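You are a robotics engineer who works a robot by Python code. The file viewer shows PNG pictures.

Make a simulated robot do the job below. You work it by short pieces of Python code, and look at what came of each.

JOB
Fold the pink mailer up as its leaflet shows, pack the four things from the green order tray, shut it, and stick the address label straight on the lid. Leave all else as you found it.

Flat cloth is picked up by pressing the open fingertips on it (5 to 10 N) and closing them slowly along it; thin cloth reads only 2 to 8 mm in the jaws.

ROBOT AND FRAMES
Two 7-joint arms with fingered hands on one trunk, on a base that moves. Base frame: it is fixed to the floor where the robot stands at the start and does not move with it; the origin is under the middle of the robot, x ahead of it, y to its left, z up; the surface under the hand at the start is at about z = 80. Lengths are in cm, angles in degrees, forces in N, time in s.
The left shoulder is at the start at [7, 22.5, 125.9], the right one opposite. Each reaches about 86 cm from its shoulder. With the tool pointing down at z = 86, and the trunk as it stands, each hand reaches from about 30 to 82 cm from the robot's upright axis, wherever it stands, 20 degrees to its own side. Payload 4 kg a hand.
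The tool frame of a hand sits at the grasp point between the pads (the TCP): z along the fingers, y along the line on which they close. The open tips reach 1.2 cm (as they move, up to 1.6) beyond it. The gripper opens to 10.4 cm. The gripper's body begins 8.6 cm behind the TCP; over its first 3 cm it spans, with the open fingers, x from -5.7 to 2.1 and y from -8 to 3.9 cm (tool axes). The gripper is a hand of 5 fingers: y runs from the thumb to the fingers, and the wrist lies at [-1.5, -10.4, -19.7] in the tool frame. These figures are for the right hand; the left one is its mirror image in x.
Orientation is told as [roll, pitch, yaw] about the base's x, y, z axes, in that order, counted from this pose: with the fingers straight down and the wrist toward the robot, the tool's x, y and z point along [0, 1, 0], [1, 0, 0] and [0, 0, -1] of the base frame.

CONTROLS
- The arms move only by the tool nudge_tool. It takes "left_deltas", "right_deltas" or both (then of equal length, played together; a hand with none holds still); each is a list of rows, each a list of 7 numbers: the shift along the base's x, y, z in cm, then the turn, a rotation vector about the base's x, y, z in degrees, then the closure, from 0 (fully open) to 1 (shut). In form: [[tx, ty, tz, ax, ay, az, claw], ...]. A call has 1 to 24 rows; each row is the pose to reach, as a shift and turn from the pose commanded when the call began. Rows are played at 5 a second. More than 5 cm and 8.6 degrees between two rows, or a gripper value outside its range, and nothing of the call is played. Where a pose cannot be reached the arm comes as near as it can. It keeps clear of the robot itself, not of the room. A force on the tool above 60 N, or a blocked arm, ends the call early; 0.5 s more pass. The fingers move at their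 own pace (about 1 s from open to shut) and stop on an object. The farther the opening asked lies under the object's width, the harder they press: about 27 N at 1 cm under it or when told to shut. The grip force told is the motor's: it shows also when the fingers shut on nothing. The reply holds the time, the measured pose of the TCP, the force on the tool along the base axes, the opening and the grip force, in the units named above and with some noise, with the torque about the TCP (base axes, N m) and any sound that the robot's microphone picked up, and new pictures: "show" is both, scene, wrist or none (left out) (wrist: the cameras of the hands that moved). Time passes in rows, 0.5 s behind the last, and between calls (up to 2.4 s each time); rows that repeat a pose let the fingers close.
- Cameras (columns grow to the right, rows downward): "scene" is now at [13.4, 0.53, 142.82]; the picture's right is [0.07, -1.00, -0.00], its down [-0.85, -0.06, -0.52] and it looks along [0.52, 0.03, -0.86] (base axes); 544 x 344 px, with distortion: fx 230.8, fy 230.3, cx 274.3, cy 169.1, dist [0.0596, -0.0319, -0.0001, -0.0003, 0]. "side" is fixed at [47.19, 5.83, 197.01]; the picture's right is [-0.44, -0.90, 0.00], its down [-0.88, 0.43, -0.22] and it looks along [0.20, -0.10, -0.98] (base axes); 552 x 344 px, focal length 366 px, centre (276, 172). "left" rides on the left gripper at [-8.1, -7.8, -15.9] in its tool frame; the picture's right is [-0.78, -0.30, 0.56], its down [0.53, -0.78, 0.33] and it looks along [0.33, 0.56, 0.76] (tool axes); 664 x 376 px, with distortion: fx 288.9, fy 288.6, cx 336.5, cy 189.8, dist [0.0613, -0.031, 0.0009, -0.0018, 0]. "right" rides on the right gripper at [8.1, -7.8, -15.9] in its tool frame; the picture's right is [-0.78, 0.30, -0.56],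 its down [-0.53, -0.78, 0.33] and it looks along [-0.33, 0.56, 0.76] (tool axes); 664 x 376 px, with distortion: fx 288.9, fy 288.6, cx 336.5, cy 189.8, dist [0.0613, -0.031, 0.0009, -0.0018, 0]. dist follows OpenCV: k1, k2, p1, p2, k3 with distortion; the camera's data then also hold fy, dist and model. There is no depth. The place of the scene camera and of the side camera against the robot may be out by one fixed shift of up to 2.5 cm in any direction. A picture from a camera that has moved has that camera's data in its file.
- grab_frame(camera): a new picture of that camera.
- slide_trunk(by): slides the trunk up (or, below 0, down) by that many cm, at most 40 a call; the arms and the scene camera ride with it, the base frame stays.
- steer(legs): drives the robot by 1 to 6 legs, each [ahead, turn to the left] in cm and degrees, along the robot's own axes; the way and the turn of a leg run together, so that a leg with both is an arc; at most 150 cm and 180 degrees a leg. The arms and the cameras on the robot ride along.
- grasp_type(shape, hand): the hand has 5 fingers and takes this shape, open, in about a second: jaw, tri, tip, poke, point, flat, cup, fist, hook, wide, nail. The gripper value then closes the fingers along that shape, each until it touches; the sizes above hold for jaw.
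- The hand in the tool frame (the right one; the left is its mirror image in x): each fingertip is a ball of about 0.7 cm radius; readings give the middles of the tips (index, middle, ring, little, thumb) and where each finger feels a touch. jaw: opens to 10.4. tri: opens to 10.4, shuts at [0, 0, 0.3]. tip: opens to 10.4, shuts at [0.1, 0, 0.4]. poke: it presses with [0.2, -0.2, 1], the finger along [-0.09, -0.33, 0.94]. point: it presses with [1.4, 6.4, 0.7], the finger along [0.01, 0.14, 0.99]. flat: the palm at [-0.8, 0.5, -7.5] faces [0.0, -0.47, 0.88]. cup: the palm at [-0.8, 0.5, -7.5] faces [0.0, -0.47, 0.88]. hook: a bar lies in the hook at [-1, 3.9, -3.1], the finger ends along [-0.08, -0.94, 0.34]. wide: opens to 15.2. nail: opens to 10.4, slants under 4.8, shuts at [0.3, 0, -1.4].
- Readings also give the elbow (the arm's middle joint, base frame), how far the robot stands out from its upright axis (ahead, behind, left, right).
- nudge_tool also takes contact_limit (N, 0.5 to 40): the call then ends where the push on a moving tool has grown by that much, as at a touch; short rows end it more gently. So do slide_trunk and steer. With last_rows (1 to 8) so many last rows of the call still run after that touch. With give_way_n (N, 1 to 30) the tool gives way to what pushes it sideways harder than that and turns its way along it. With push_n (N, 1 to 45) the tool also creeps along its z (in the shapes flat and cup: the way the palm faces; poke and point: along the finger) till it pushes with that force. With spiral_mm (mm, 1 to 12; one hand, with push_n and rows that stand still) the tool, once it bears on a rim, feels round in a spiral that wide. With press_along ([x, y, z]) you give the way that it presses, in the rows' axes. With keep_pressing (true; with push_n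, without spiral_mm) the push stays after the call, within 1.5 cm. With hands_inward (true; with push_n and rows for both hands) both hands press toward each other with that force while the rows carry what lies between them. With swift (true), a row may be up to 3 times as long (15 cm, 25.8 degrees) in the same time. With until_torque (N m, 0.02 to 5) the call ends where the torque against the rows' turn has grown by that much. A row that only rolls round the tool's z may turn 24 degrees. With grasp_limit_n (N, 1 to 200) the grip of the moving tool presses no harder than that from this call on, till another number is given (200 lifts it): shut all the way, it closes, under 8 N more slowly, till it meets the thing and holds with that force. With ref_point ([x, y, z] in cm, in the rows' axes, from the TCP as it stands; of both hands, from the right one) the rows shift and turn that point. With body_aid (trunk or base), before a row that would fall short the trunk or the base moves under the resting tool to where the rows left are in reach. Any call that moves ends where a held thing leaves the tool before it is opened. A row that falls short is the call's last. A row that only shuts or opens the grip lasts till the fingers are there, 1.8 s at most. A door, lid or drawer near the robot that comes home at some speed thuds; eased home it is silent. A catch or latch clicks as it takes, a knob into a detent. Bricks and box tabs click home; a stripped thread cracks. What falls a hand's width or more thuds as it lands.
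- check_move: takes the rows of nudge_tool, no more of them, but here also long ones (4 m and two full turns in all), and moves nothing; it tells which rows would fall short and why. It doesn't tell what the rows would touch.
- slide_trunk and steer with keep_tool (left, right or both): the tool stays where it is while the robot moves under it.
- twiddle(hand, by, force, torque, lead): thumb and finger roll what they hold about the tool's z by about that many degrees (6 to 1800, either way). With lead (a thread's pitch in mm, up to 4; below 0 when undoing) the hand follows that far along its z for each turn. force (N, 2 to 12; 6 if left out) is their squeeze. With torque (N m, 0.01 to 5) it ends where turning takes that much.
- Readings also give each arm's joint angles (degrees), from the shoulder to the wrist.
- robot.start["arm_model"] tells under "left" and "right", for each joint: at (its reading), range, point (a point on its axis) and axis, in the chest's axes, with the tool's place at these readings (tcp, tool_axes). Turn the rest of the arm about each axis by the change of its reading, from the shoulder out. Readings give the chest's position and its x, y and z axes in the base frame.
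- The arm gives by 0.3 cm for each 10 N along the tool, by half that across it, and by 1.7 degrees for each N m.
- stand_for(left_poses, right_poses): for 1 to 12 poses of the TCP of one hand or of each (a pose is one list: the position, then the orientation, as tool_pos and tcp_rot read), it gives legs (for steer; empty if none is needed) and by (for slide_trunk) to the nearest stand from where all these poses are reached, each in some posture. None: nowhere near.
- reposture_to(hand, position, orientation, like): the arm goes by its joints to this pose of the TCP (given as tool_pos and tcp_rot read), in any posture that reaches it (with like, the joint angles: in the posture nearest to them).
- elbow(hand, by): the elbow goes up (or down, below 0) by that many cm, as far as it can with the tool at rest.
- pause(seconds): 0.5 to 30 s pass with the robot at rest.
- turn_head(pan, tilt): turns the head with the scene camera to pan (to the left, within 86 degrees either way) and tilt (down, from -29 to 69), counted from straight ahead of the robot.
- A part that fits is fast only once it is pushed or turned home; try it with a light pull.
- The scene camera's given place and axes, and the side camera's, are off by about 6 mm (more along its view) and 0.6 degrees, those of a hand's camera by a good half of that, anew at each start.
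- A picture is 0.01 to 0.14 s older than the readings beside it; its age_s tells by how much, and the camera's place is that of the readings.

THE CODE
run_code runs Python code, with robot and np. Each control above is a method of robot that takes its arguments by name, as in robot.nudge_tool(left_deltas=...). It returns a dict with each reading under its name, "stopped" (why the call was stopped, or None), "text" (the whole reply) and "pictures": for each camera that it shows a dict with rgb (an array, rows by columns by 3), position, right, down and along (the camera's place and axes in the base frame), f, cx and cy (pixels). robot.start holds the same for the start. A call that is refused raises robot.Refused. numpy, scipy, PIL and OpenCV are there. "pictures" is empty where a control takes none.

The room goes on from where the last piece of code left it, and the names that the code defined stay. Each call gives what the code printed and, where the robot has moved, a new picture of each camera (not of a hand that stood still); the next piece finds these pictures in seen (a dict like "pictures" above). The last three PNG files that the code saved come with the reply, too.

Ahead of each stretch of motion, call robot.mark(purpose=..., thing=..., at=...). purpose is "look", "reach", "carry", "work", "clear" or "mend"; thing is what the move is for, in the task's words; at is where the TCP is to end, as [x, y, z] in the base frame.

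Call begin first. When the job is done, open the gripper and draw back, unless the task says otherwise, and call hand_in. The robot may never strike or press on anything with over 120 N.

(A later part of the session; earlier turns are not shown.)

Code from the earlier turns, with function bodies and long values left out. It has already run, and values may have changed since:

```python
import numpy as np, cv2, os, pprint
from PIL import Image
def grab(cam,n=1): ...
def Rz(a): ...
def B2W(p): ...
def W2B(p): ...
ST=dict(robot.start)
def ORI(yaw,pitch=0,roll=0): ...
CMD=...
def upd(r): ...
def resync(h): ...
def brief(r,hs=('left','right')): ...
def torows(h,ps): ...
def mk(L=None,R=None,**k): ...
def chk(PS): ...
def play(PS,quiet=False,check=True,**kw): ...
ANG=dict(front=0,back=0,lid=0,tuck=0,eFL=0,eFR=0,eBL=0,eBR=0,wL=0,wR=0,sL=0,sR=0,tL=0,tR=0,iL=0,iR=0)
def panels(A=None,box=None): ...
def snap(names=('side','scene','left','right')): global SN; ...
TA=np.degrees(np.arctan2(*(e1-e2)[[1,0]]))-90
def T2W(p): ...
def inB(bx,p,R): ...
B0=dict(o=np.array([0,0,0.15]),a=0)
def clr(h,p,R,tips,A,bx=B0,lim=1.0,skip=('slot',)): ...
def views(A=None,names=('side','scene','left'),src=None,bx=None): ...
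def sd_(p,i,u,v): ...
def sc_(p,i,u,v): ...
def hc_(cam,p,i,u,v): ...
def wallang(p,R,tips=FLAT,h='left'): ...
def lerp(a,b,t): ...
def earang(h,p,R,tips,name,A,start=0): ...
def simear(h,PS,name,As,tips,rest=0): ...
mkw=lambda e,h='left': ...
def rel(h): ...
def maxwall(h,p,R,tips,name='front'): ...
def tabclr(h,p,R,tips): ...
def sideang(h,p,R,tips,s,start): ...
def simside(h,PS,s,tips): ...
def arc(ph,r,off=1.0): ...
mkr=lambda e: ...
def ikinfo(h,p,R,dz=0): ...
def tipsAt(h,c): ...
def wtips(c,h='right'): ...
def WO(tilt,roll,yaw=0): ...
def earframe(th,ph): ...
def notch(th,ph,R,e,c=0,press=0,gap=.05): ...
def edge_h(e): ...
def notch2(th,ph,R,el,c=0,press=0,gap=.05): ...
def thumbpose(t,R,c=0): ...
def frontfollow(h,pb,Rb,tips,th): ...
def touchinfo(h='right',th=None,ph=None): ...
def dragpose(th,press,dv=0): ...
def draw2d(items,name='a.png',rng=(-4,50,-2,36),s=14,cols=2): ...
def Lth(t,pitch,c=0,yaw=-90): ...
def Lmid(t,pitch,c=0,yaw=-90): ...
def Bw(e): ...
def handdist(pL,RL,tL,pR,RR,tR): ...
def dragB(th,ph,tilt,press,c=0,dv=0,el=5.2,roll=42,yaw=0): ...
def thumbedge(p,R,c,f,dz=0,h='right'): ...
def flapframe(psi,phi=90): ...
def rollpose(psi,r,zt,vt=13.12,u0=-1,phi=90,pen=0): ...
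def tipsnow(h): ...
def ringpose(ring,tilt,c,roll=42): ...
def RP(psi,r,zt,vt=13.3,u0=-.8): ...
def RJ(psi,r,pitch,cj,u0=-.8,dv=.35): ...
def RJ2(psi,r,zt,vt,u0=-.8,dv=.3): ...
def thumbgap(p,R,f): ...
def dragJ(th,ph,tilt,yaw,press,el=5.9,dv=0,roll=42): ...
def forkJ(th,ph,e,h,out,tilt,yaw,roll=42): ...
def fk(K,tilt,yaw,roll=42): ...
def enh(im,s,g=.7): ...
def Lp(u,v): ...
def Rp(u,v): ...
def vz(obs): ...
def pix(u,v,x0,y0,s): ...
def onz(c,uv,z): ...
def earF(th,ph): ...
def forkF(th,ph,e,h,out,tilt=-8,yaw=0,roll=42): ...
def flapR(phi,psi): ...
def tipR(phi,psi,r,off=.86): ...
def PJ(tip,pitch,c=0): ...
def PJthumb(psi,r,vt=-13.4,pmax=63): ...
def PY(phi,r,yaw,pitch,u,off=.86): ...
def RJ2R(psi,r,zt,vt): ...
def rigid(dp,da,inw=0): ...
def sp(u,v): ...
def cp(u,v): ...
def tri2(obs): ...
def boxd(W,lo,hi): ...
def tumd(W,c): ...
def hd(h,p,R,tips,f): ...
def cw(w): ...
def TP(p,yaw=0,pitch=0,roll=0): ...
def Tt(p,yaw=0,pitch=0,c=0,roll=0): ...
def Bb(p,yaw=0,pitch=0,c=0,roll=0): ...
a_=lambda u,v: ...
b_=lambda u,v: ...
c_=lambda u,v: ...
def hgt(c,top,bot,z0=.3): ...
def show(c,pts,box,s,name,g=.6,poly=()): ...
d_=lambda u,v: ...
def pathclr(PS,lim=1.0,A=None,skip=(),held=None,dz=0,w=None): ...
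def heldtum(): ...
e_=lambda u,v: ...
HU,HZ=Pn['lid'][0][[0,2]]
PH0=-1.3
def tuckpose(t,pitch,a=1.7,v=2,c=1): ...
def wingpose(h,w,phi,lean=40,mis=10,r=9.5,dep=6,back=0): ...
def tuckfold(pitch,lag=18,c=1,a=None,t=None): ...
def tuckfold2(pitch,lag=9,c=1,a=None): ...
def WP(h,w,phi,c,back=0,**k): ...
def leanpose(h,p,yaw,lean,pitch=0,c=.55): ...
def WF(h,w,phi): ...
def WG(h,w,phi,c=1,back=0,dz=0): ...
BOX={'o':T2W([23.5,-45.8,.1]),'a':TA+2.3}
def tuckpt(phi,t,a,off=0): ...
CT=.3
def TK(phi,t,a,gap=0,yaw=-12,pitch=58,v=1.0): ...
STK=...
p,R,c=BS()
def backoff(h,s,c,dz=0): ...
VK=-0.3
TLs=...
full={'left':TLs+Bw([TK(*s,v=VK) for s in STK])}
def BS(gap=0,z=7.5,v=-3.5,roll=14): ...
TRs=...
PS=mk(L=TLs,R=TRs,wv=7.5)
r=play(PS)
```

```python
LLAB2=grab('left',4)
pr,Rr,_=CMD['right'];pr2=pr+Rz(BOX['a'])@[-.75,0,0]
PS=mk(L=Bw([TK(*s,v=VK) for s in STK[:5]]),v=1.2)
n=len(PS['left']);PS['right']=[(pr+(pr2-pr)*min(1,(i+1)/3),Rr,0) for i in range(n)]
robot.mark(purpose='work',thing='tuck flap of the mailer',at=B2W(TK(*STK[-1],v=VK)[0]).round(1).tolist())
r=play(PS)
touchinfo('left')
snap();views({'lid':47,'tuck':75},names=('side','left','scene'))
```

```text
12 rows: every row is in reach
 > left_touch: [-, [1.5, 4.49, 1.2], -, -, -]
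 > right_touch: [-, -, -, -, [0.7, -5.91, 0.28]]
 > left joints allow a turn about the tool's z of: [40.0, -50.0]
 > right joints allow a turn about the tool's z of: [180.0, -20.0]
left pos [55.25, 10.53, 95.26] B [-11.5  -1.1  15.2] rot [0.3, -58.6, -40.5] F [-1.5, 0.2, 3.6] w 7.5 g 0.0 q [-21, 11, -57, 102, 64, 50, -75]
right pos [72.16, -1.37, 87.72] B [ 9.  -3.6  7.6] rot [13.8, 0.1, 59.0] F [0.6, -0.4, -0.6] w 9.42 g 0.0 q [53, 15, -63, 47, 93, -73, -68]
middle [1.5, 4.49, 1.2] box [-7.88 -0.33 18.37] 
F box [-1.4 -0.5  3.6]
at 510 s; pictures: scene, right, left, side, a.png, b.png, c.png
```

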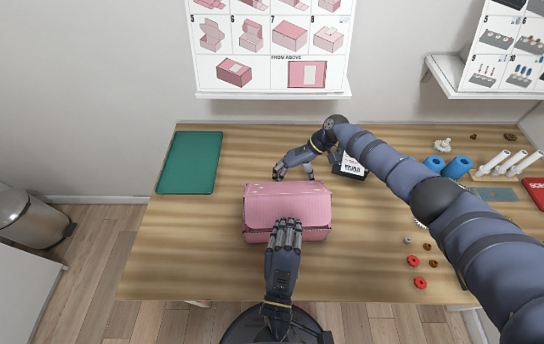

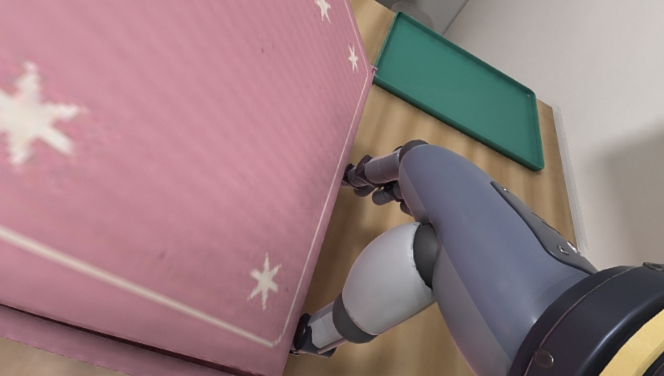

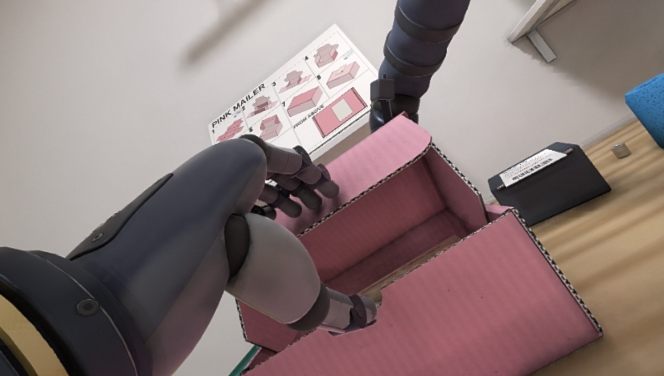

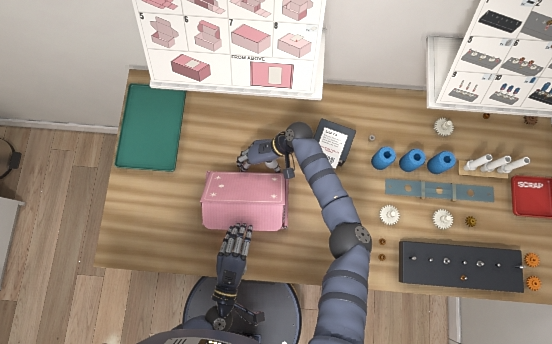

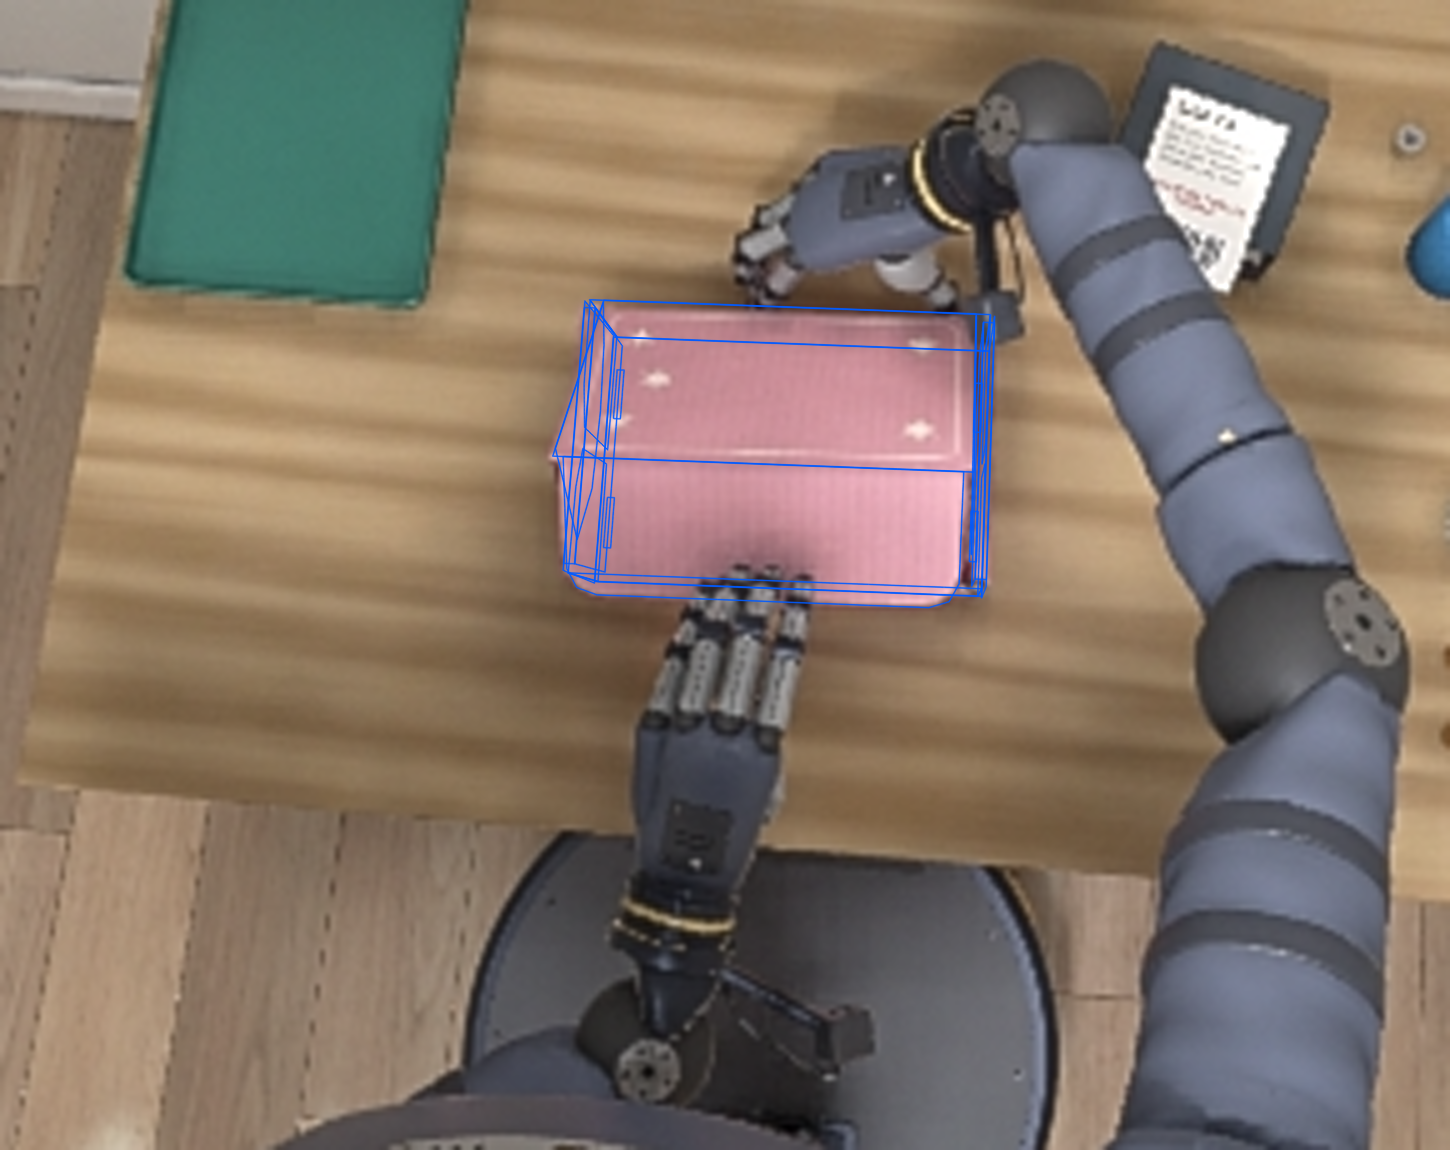

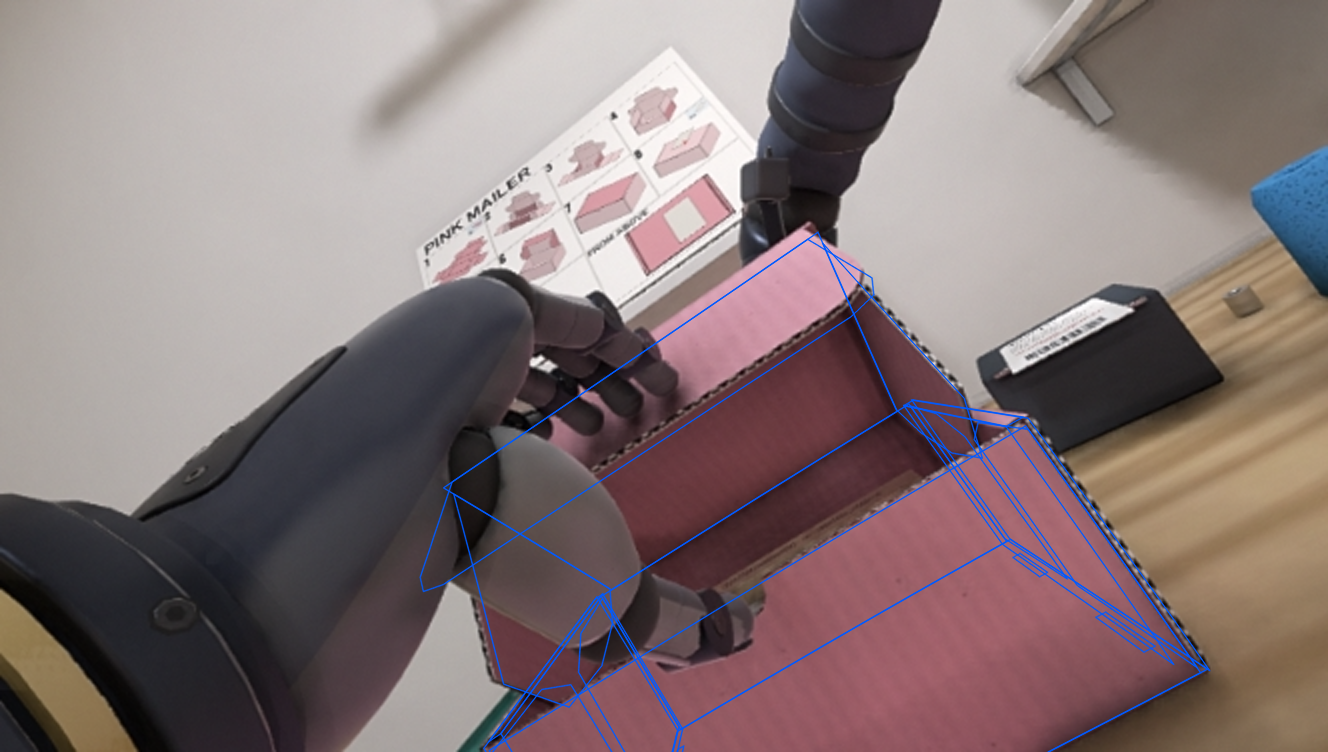

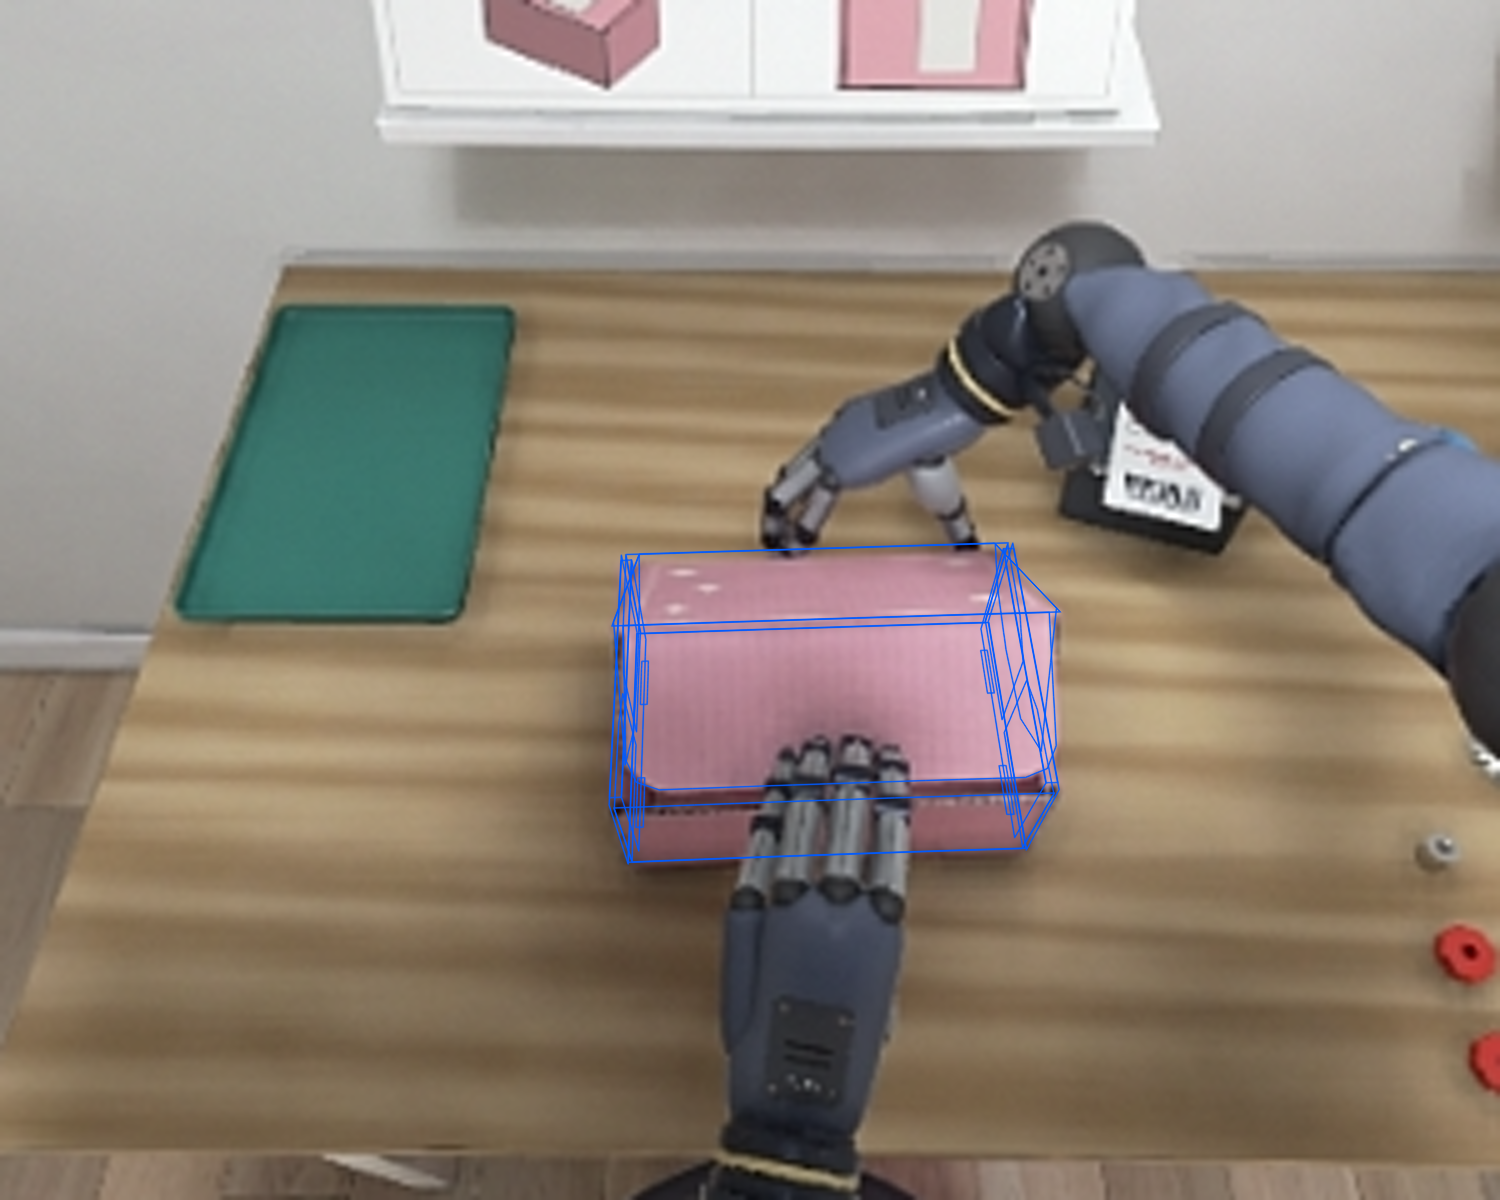

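```python
r=upd(robot.pause(seconds=1));print([l for l in r['text'].split('\n') if 'mean' in l or 'moment' in l])
for h in('left','right'): print(h,(Rz(-BOX['a'])@np.array(ST[h+'_mean force'])).round(2))
Lc=grab('left',4)
Image.fromarray(enh(Lc['rgb'][130:260,420:560],8,.7)).save('a.png')
Image.fromarray(enh(Lc['rgb'][280:376,210:330],10,.7)).save('b.png')
obs=[hc_('left','lid',3,812,226),hc_('left','tuck',1,864,275),hc_('left','front',3,1028,418),hc_('left','floor',0,1207,668),sd_('lid',2,551,457),sd_('lid',3,974,470)]
print(panels({'lid':47,'tuck':75},B0)['tuck'].round(1))
```

```text
['left_mean force: [-2.63, 0.02, 1.92]', 'left_moment: [-0.03, -0.14, -0.04]', 'right_mean force: [1.04, -1.23, -0.13]', 'right_moment: [-0.01, 0.0, 0.11]']
left [-2.33 -1.22  1.92]
right [ 1.5  -0.59 -0.13]
[[ -2.8 -10.6  20.8]
 [ -2.8  10.6  20.8]
 [ -8.4  10.6  17.5]
 [ -9.4  10.1  16.9]
 [ -9.7   9.   16.7]
 [ -9.7  -9.   16.7]
 [ -9.4 -10.1  16.9]
 [ -8.4 -10.6  17.5]]
at 514 s; pictures: scene, side, a.png, b.png
```

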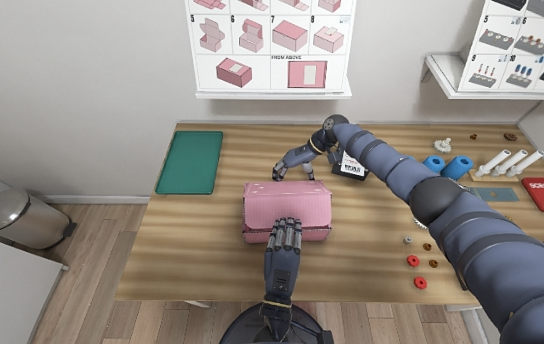

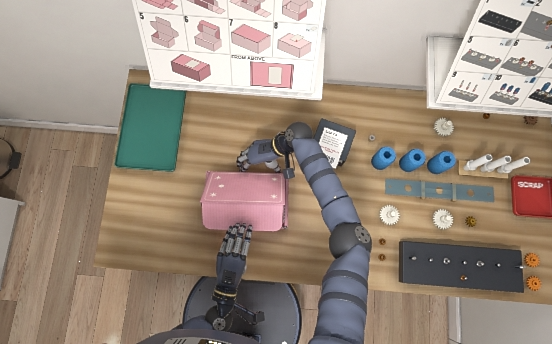

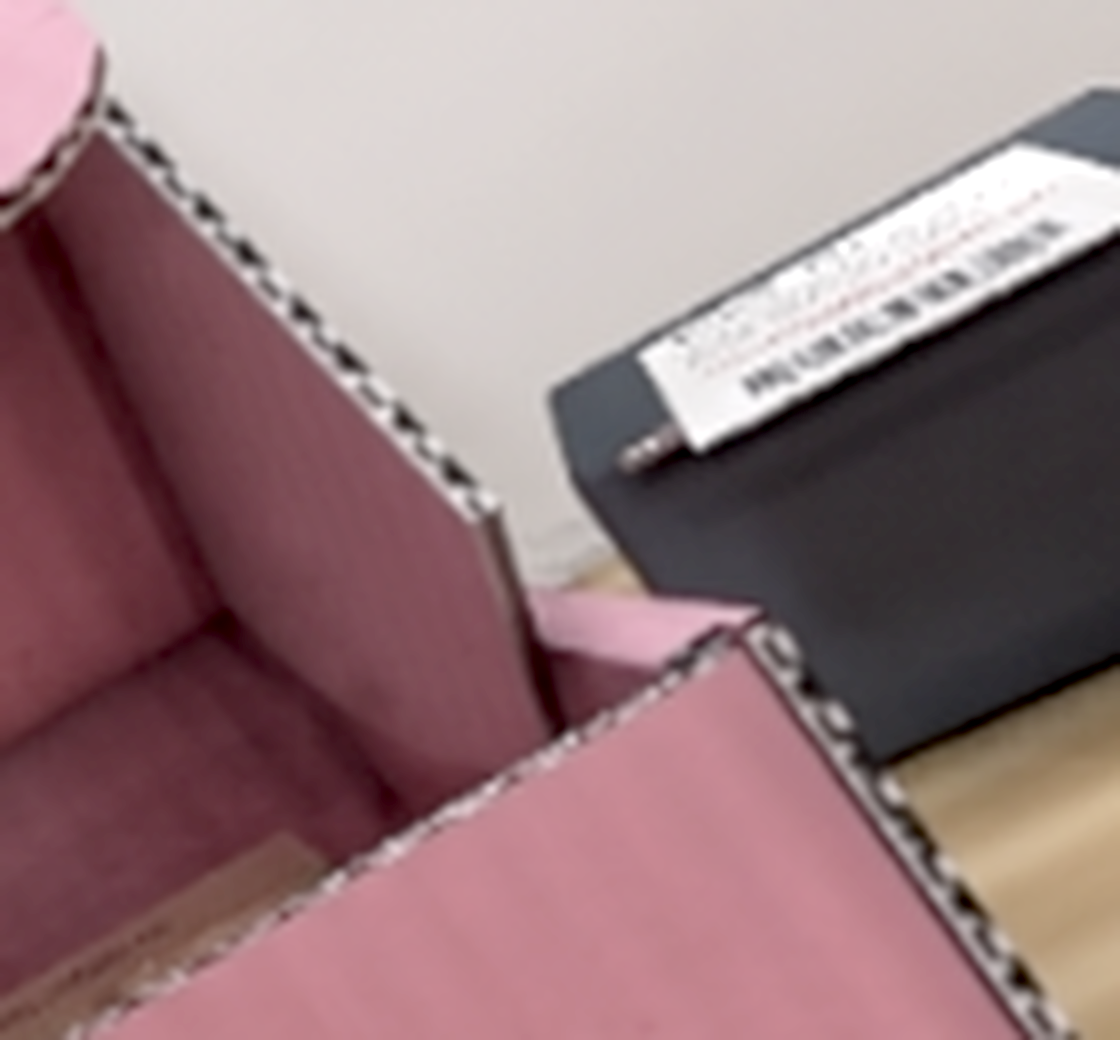

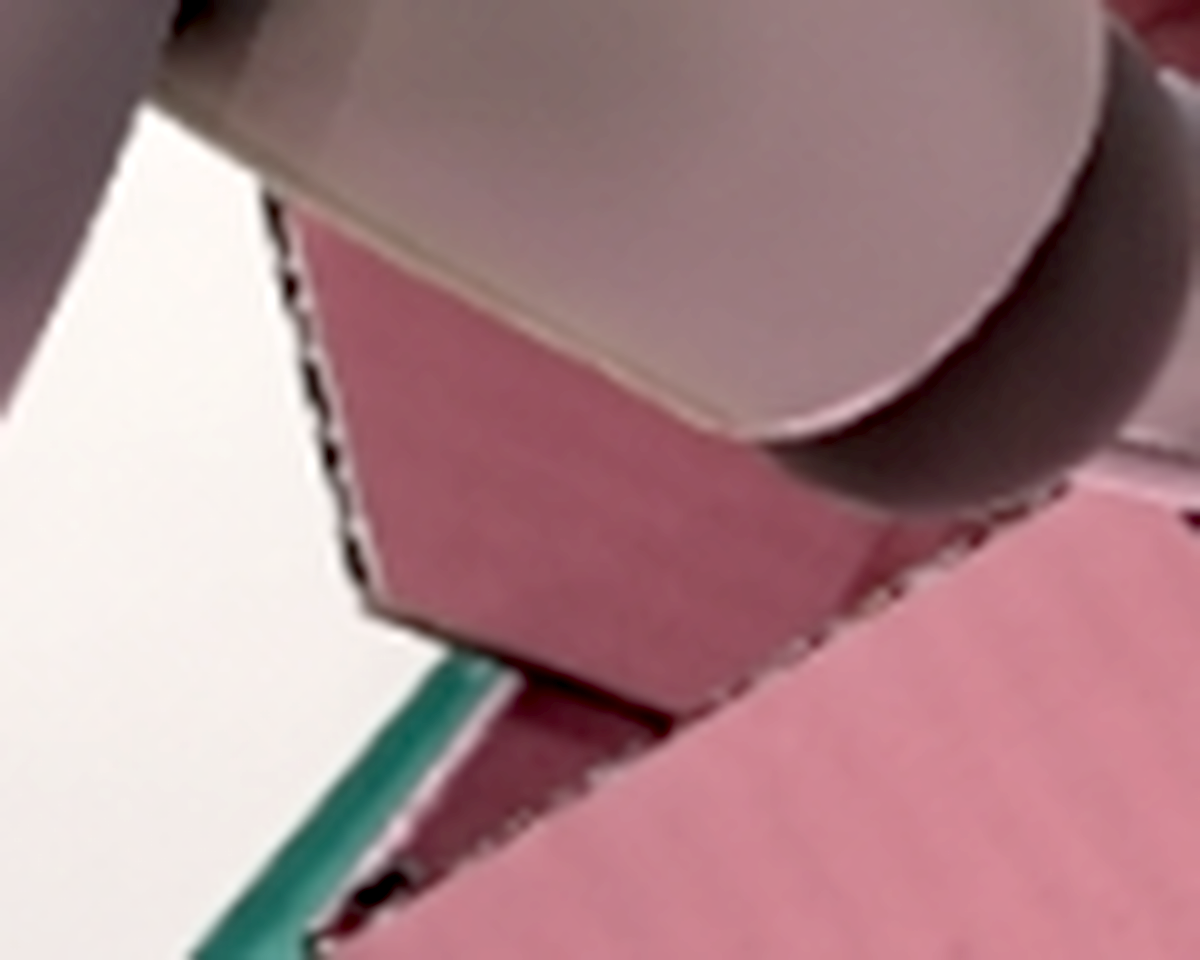

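```python
PS=mk(L=Bw([TK(*s,v=VK) for s in[(48,92,6.05),(50,106,5.85),(55,111,5.75)]]),v=1.0)
r=play(PS)
touchinfo('left')
snap();views({'lid':55,'tuck':111},names=('side','left','scene'))
```

```text
7 rows: every row is in reach
 > left_touch: [-, -, [3.09, 4.63, 0.68], -, -]
 > right_touch: [-, -, -, -, [0.65, -5.7, 0.36]]
 > left joints allow a turn about the tool's z of: [240.0, -50.0]
left pos [57.26, 9.65, 90.71] B [-9.3 -0.9 10.6] rot [0.3, -58.5, -40.3] F [-1.7, 1.0, 1.7] w 7.35 g 0.1 q [-16, 9, -56, 91, 62, 53, -67]
ring [3.09, 4.63, 0.68] box [-5.72  1.48 14.21] 
F box [-2.   0.1  1.7]
at 518 s; pictures: scene, left, side, a.png, b.png, c.png
```

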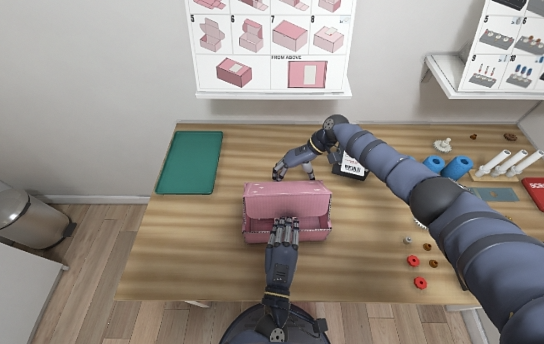

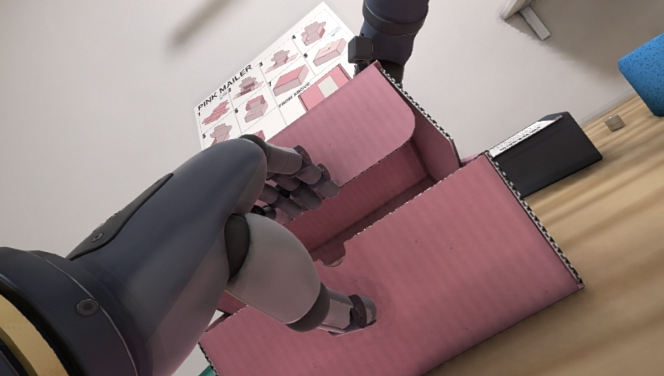

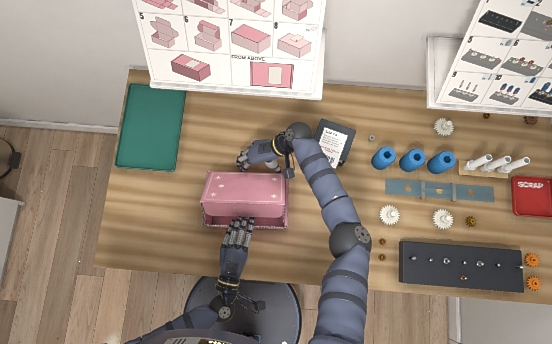

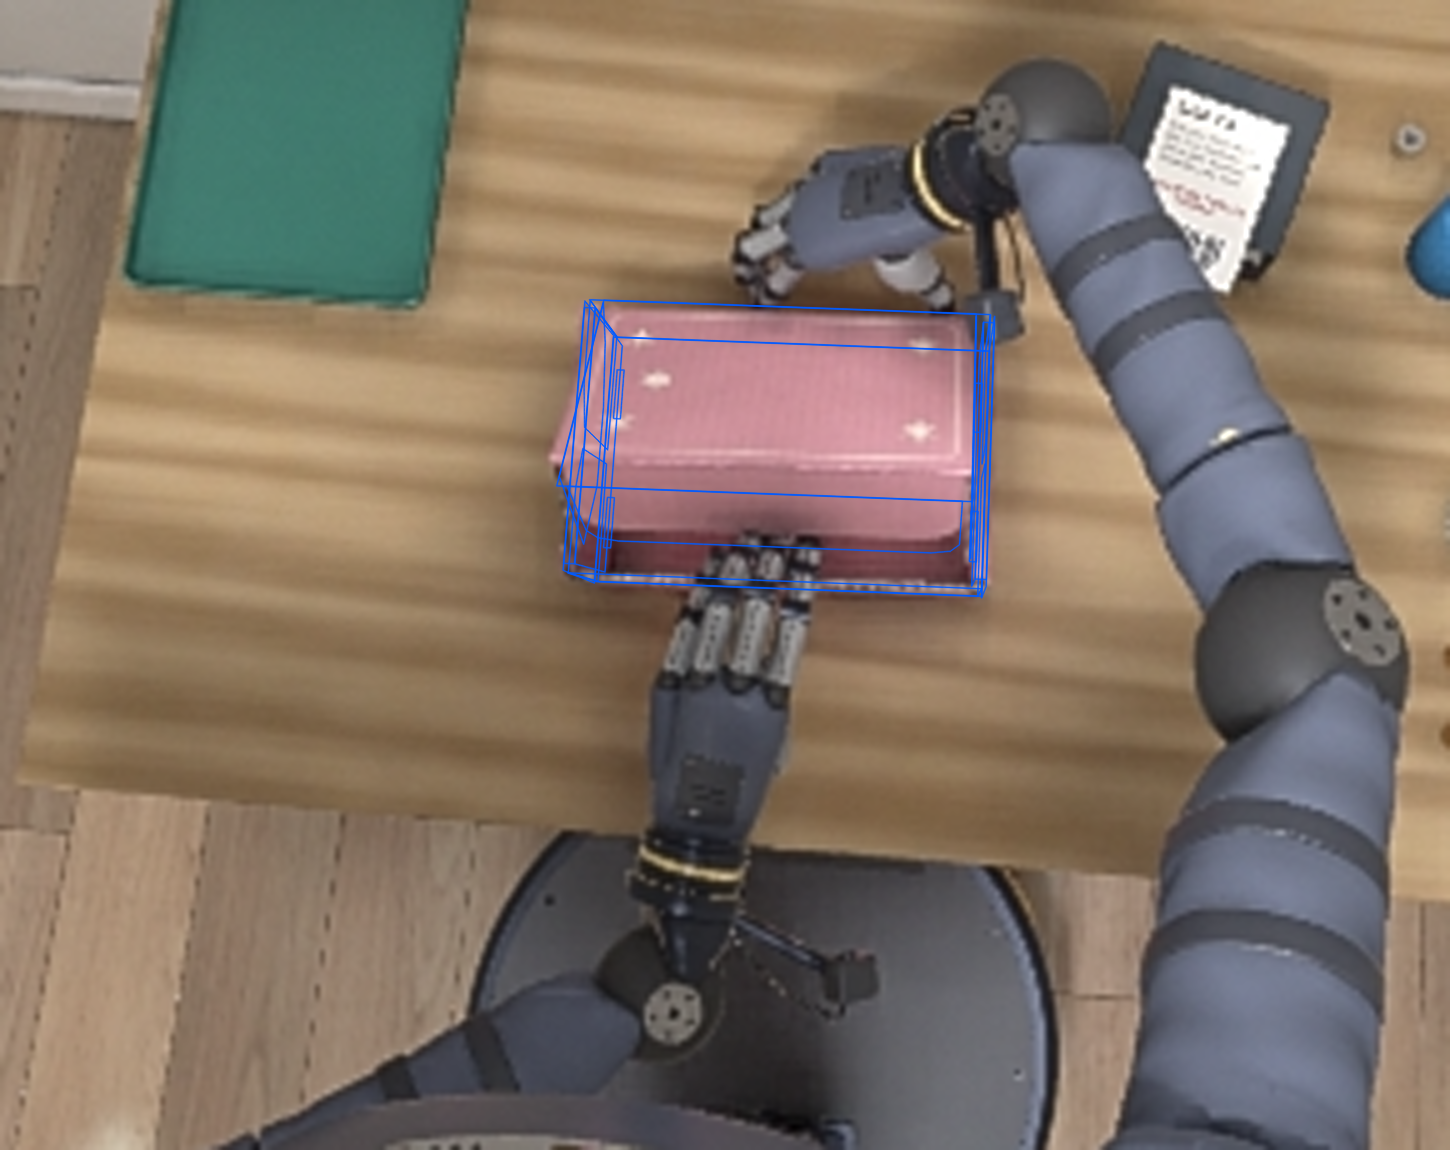

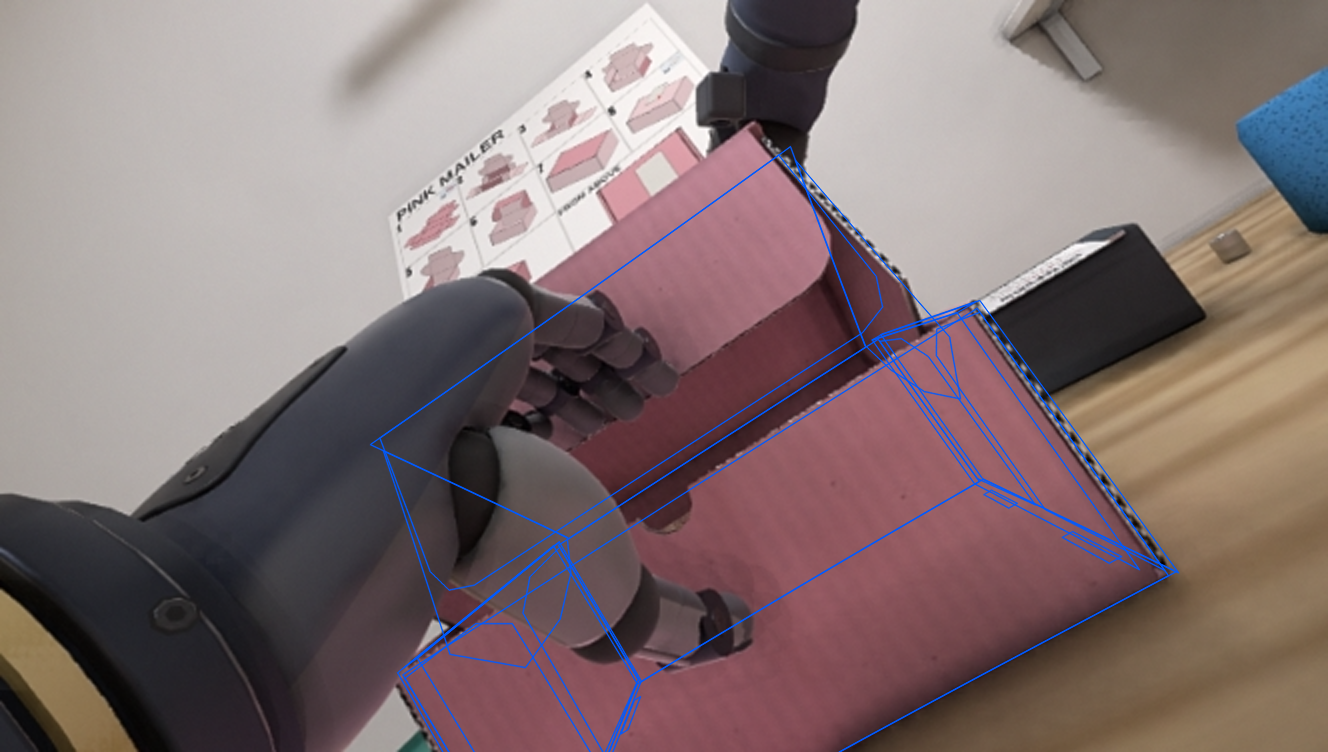

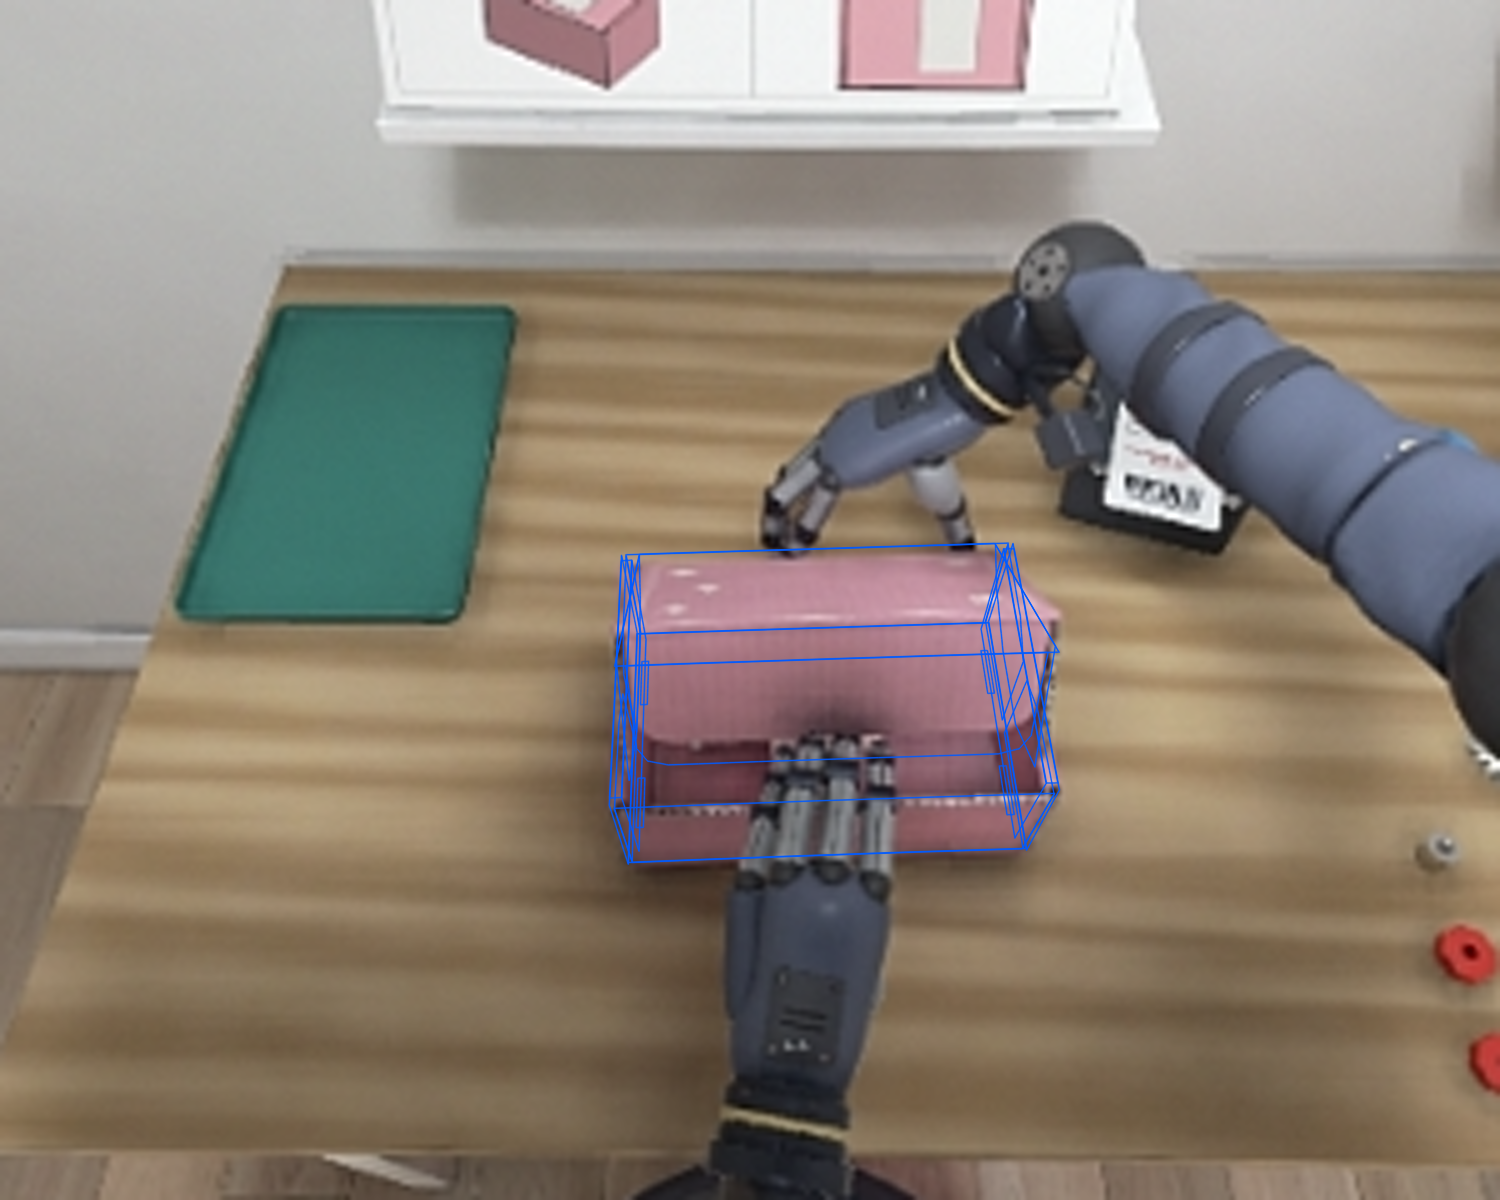

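```python
ANG.update(lid=47,tuck=111.5)
print(ST['right_fingertips'])
RT=np.array(ST['right_fingertips'])
def RL(phi,r,gap=0,roll=14,v=-3.5):
    p1=np.radians(phi+PH0);d=np.array([-np.sin(p1),0,np.cos(p1)]);n=np.array([np.cos(p1),0,np.sin(p1)])
    R=ORI(87,0,roll);T=RT@R.T;m=(T[0]+T[4])/2;low=min(T[[0,1,4]]@n)
    o=np.array([HU,v,HZ])
    return o+d*(r-m@d)+n*(.14+.8+gap-low),R,0.0
pR,RR=rel('right');print(pR)
for a_ in((47,1,.2),(47,6.5,.2),(66,6.5,0),(90,7,0)):
    p,R,c=RL(*a_);print(a_,p.round(2),(RT@R.T+p).round(2)[[0,1,4]].tolist(),clr('right',p,R,RT,{'lid':a_[0]},lim=1.5))
pc=W2B(CMD['right'][0]);print(pc)
PS=mk(R=Bw([(np.array([9.15,-3.5,9.3]),ORI(87,0,14),0),(np.array([9.15,-3.5,10.8]),ORI(87,0,14),0),RL(47,1.5,.25),RL(47,6.5,.15)]),v=1.6)
pathclr(PS,1);chk(PS)
```

```text
[[0.55, 5.74, 0.28], [-1.06, 5.86, 0.43], [-2.85, 6.03, -0.03], [-4.28, 5.6, -1.8], [0.14, -5.57, 0.1]]
[ 9.08 -3.59  7.61]
(47, 1, 0.2) [ 8.6  -3.5  11.83] [[8.3, 2.26, 11.69], [9.83, 2.3, 11.16], [8.15, -9.05, 11.77]] {'back': (0.4, 'index'), 'lid': (0.1, 'thumb'), 'wR': (1.4, 'thumb')}
(47, 6.5, 0.2) [ 4.66 -3.5  15.67] [[4.36, 2.26, 15.53], [5.89, 2.3, 15.0], [4.21, -9.05, 15.61]] {'lid': (0.1, 'thumb'), 'wR': (1.4, 'thumb')}
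(66, 6.5, 0) [ 3.03 -3.5  13.93] [[2.73, 2.26, 13.79], [4.26, 2.3, 13.25], [2.58, -9.05, 13.86]] {'lid': (-0.1, 'index'), 'wR': (1.3, 'thumb')}
(90, 7, 0) [ 1.54 -3.5  11.93] [[1.24, 2.26, 11.79], [2.77, 2.3, 11.26], [1.09, -9.05, 11.87]] {'lid': (-0.1, 'middle')}
[ 8.9 -3.5  7.5]
right 8 {'back': (-0.3, 'thumb', 0), 'lid': (-0.2, 'thumb', 1)}
8 rows: every row is in reach
at 520 s; pictures: scene, side
```

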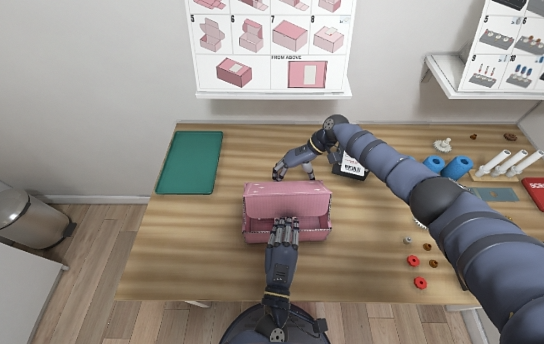

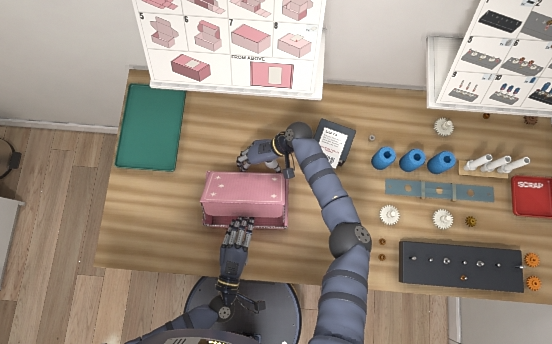

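```python
robot.mark(purpose='reach',thing='lid of the mailer',at=B2W(RL(47,6.5)[0]).round(1).tolist())
r=play(PS);brief(r,['left'])
snap();views(names=('side','left','right'))
```

```text
8 rows: every row is in reach
 > left_touch: [-, -, [3.12, 4.6, 0.82], -, -]
 > right joints allow a turn about the tool's z of: [220.0, -80.0]
right pos [68.58, 0.9, 95.85] B [ 4.8 -3.3 15.8] rot [13.8, 0.1, 58.9] F [-0.3, 0.0, 0.3] w 9.66 g 0.1 q [53, 27, -63, 76, 93, -74, -49]
 > left_touch: [-, -, [3.12, 4.6, 0.82], -, -]
 > right joints allow a turn about the tool's z of: [220.0, -80.0]
left pos [57.25, 9.67, 90.68] B [-9.3 -0.9 10.6] rot [0.3, -58.5, -40.3] F [-1.2, 0.0, 1.7] w 7.41 g 0.0 q [-16, 9, -56, 92, 63, 53, -67]
at 523 s; pictures: scene, right, side, a.png, b.png, c.png
```

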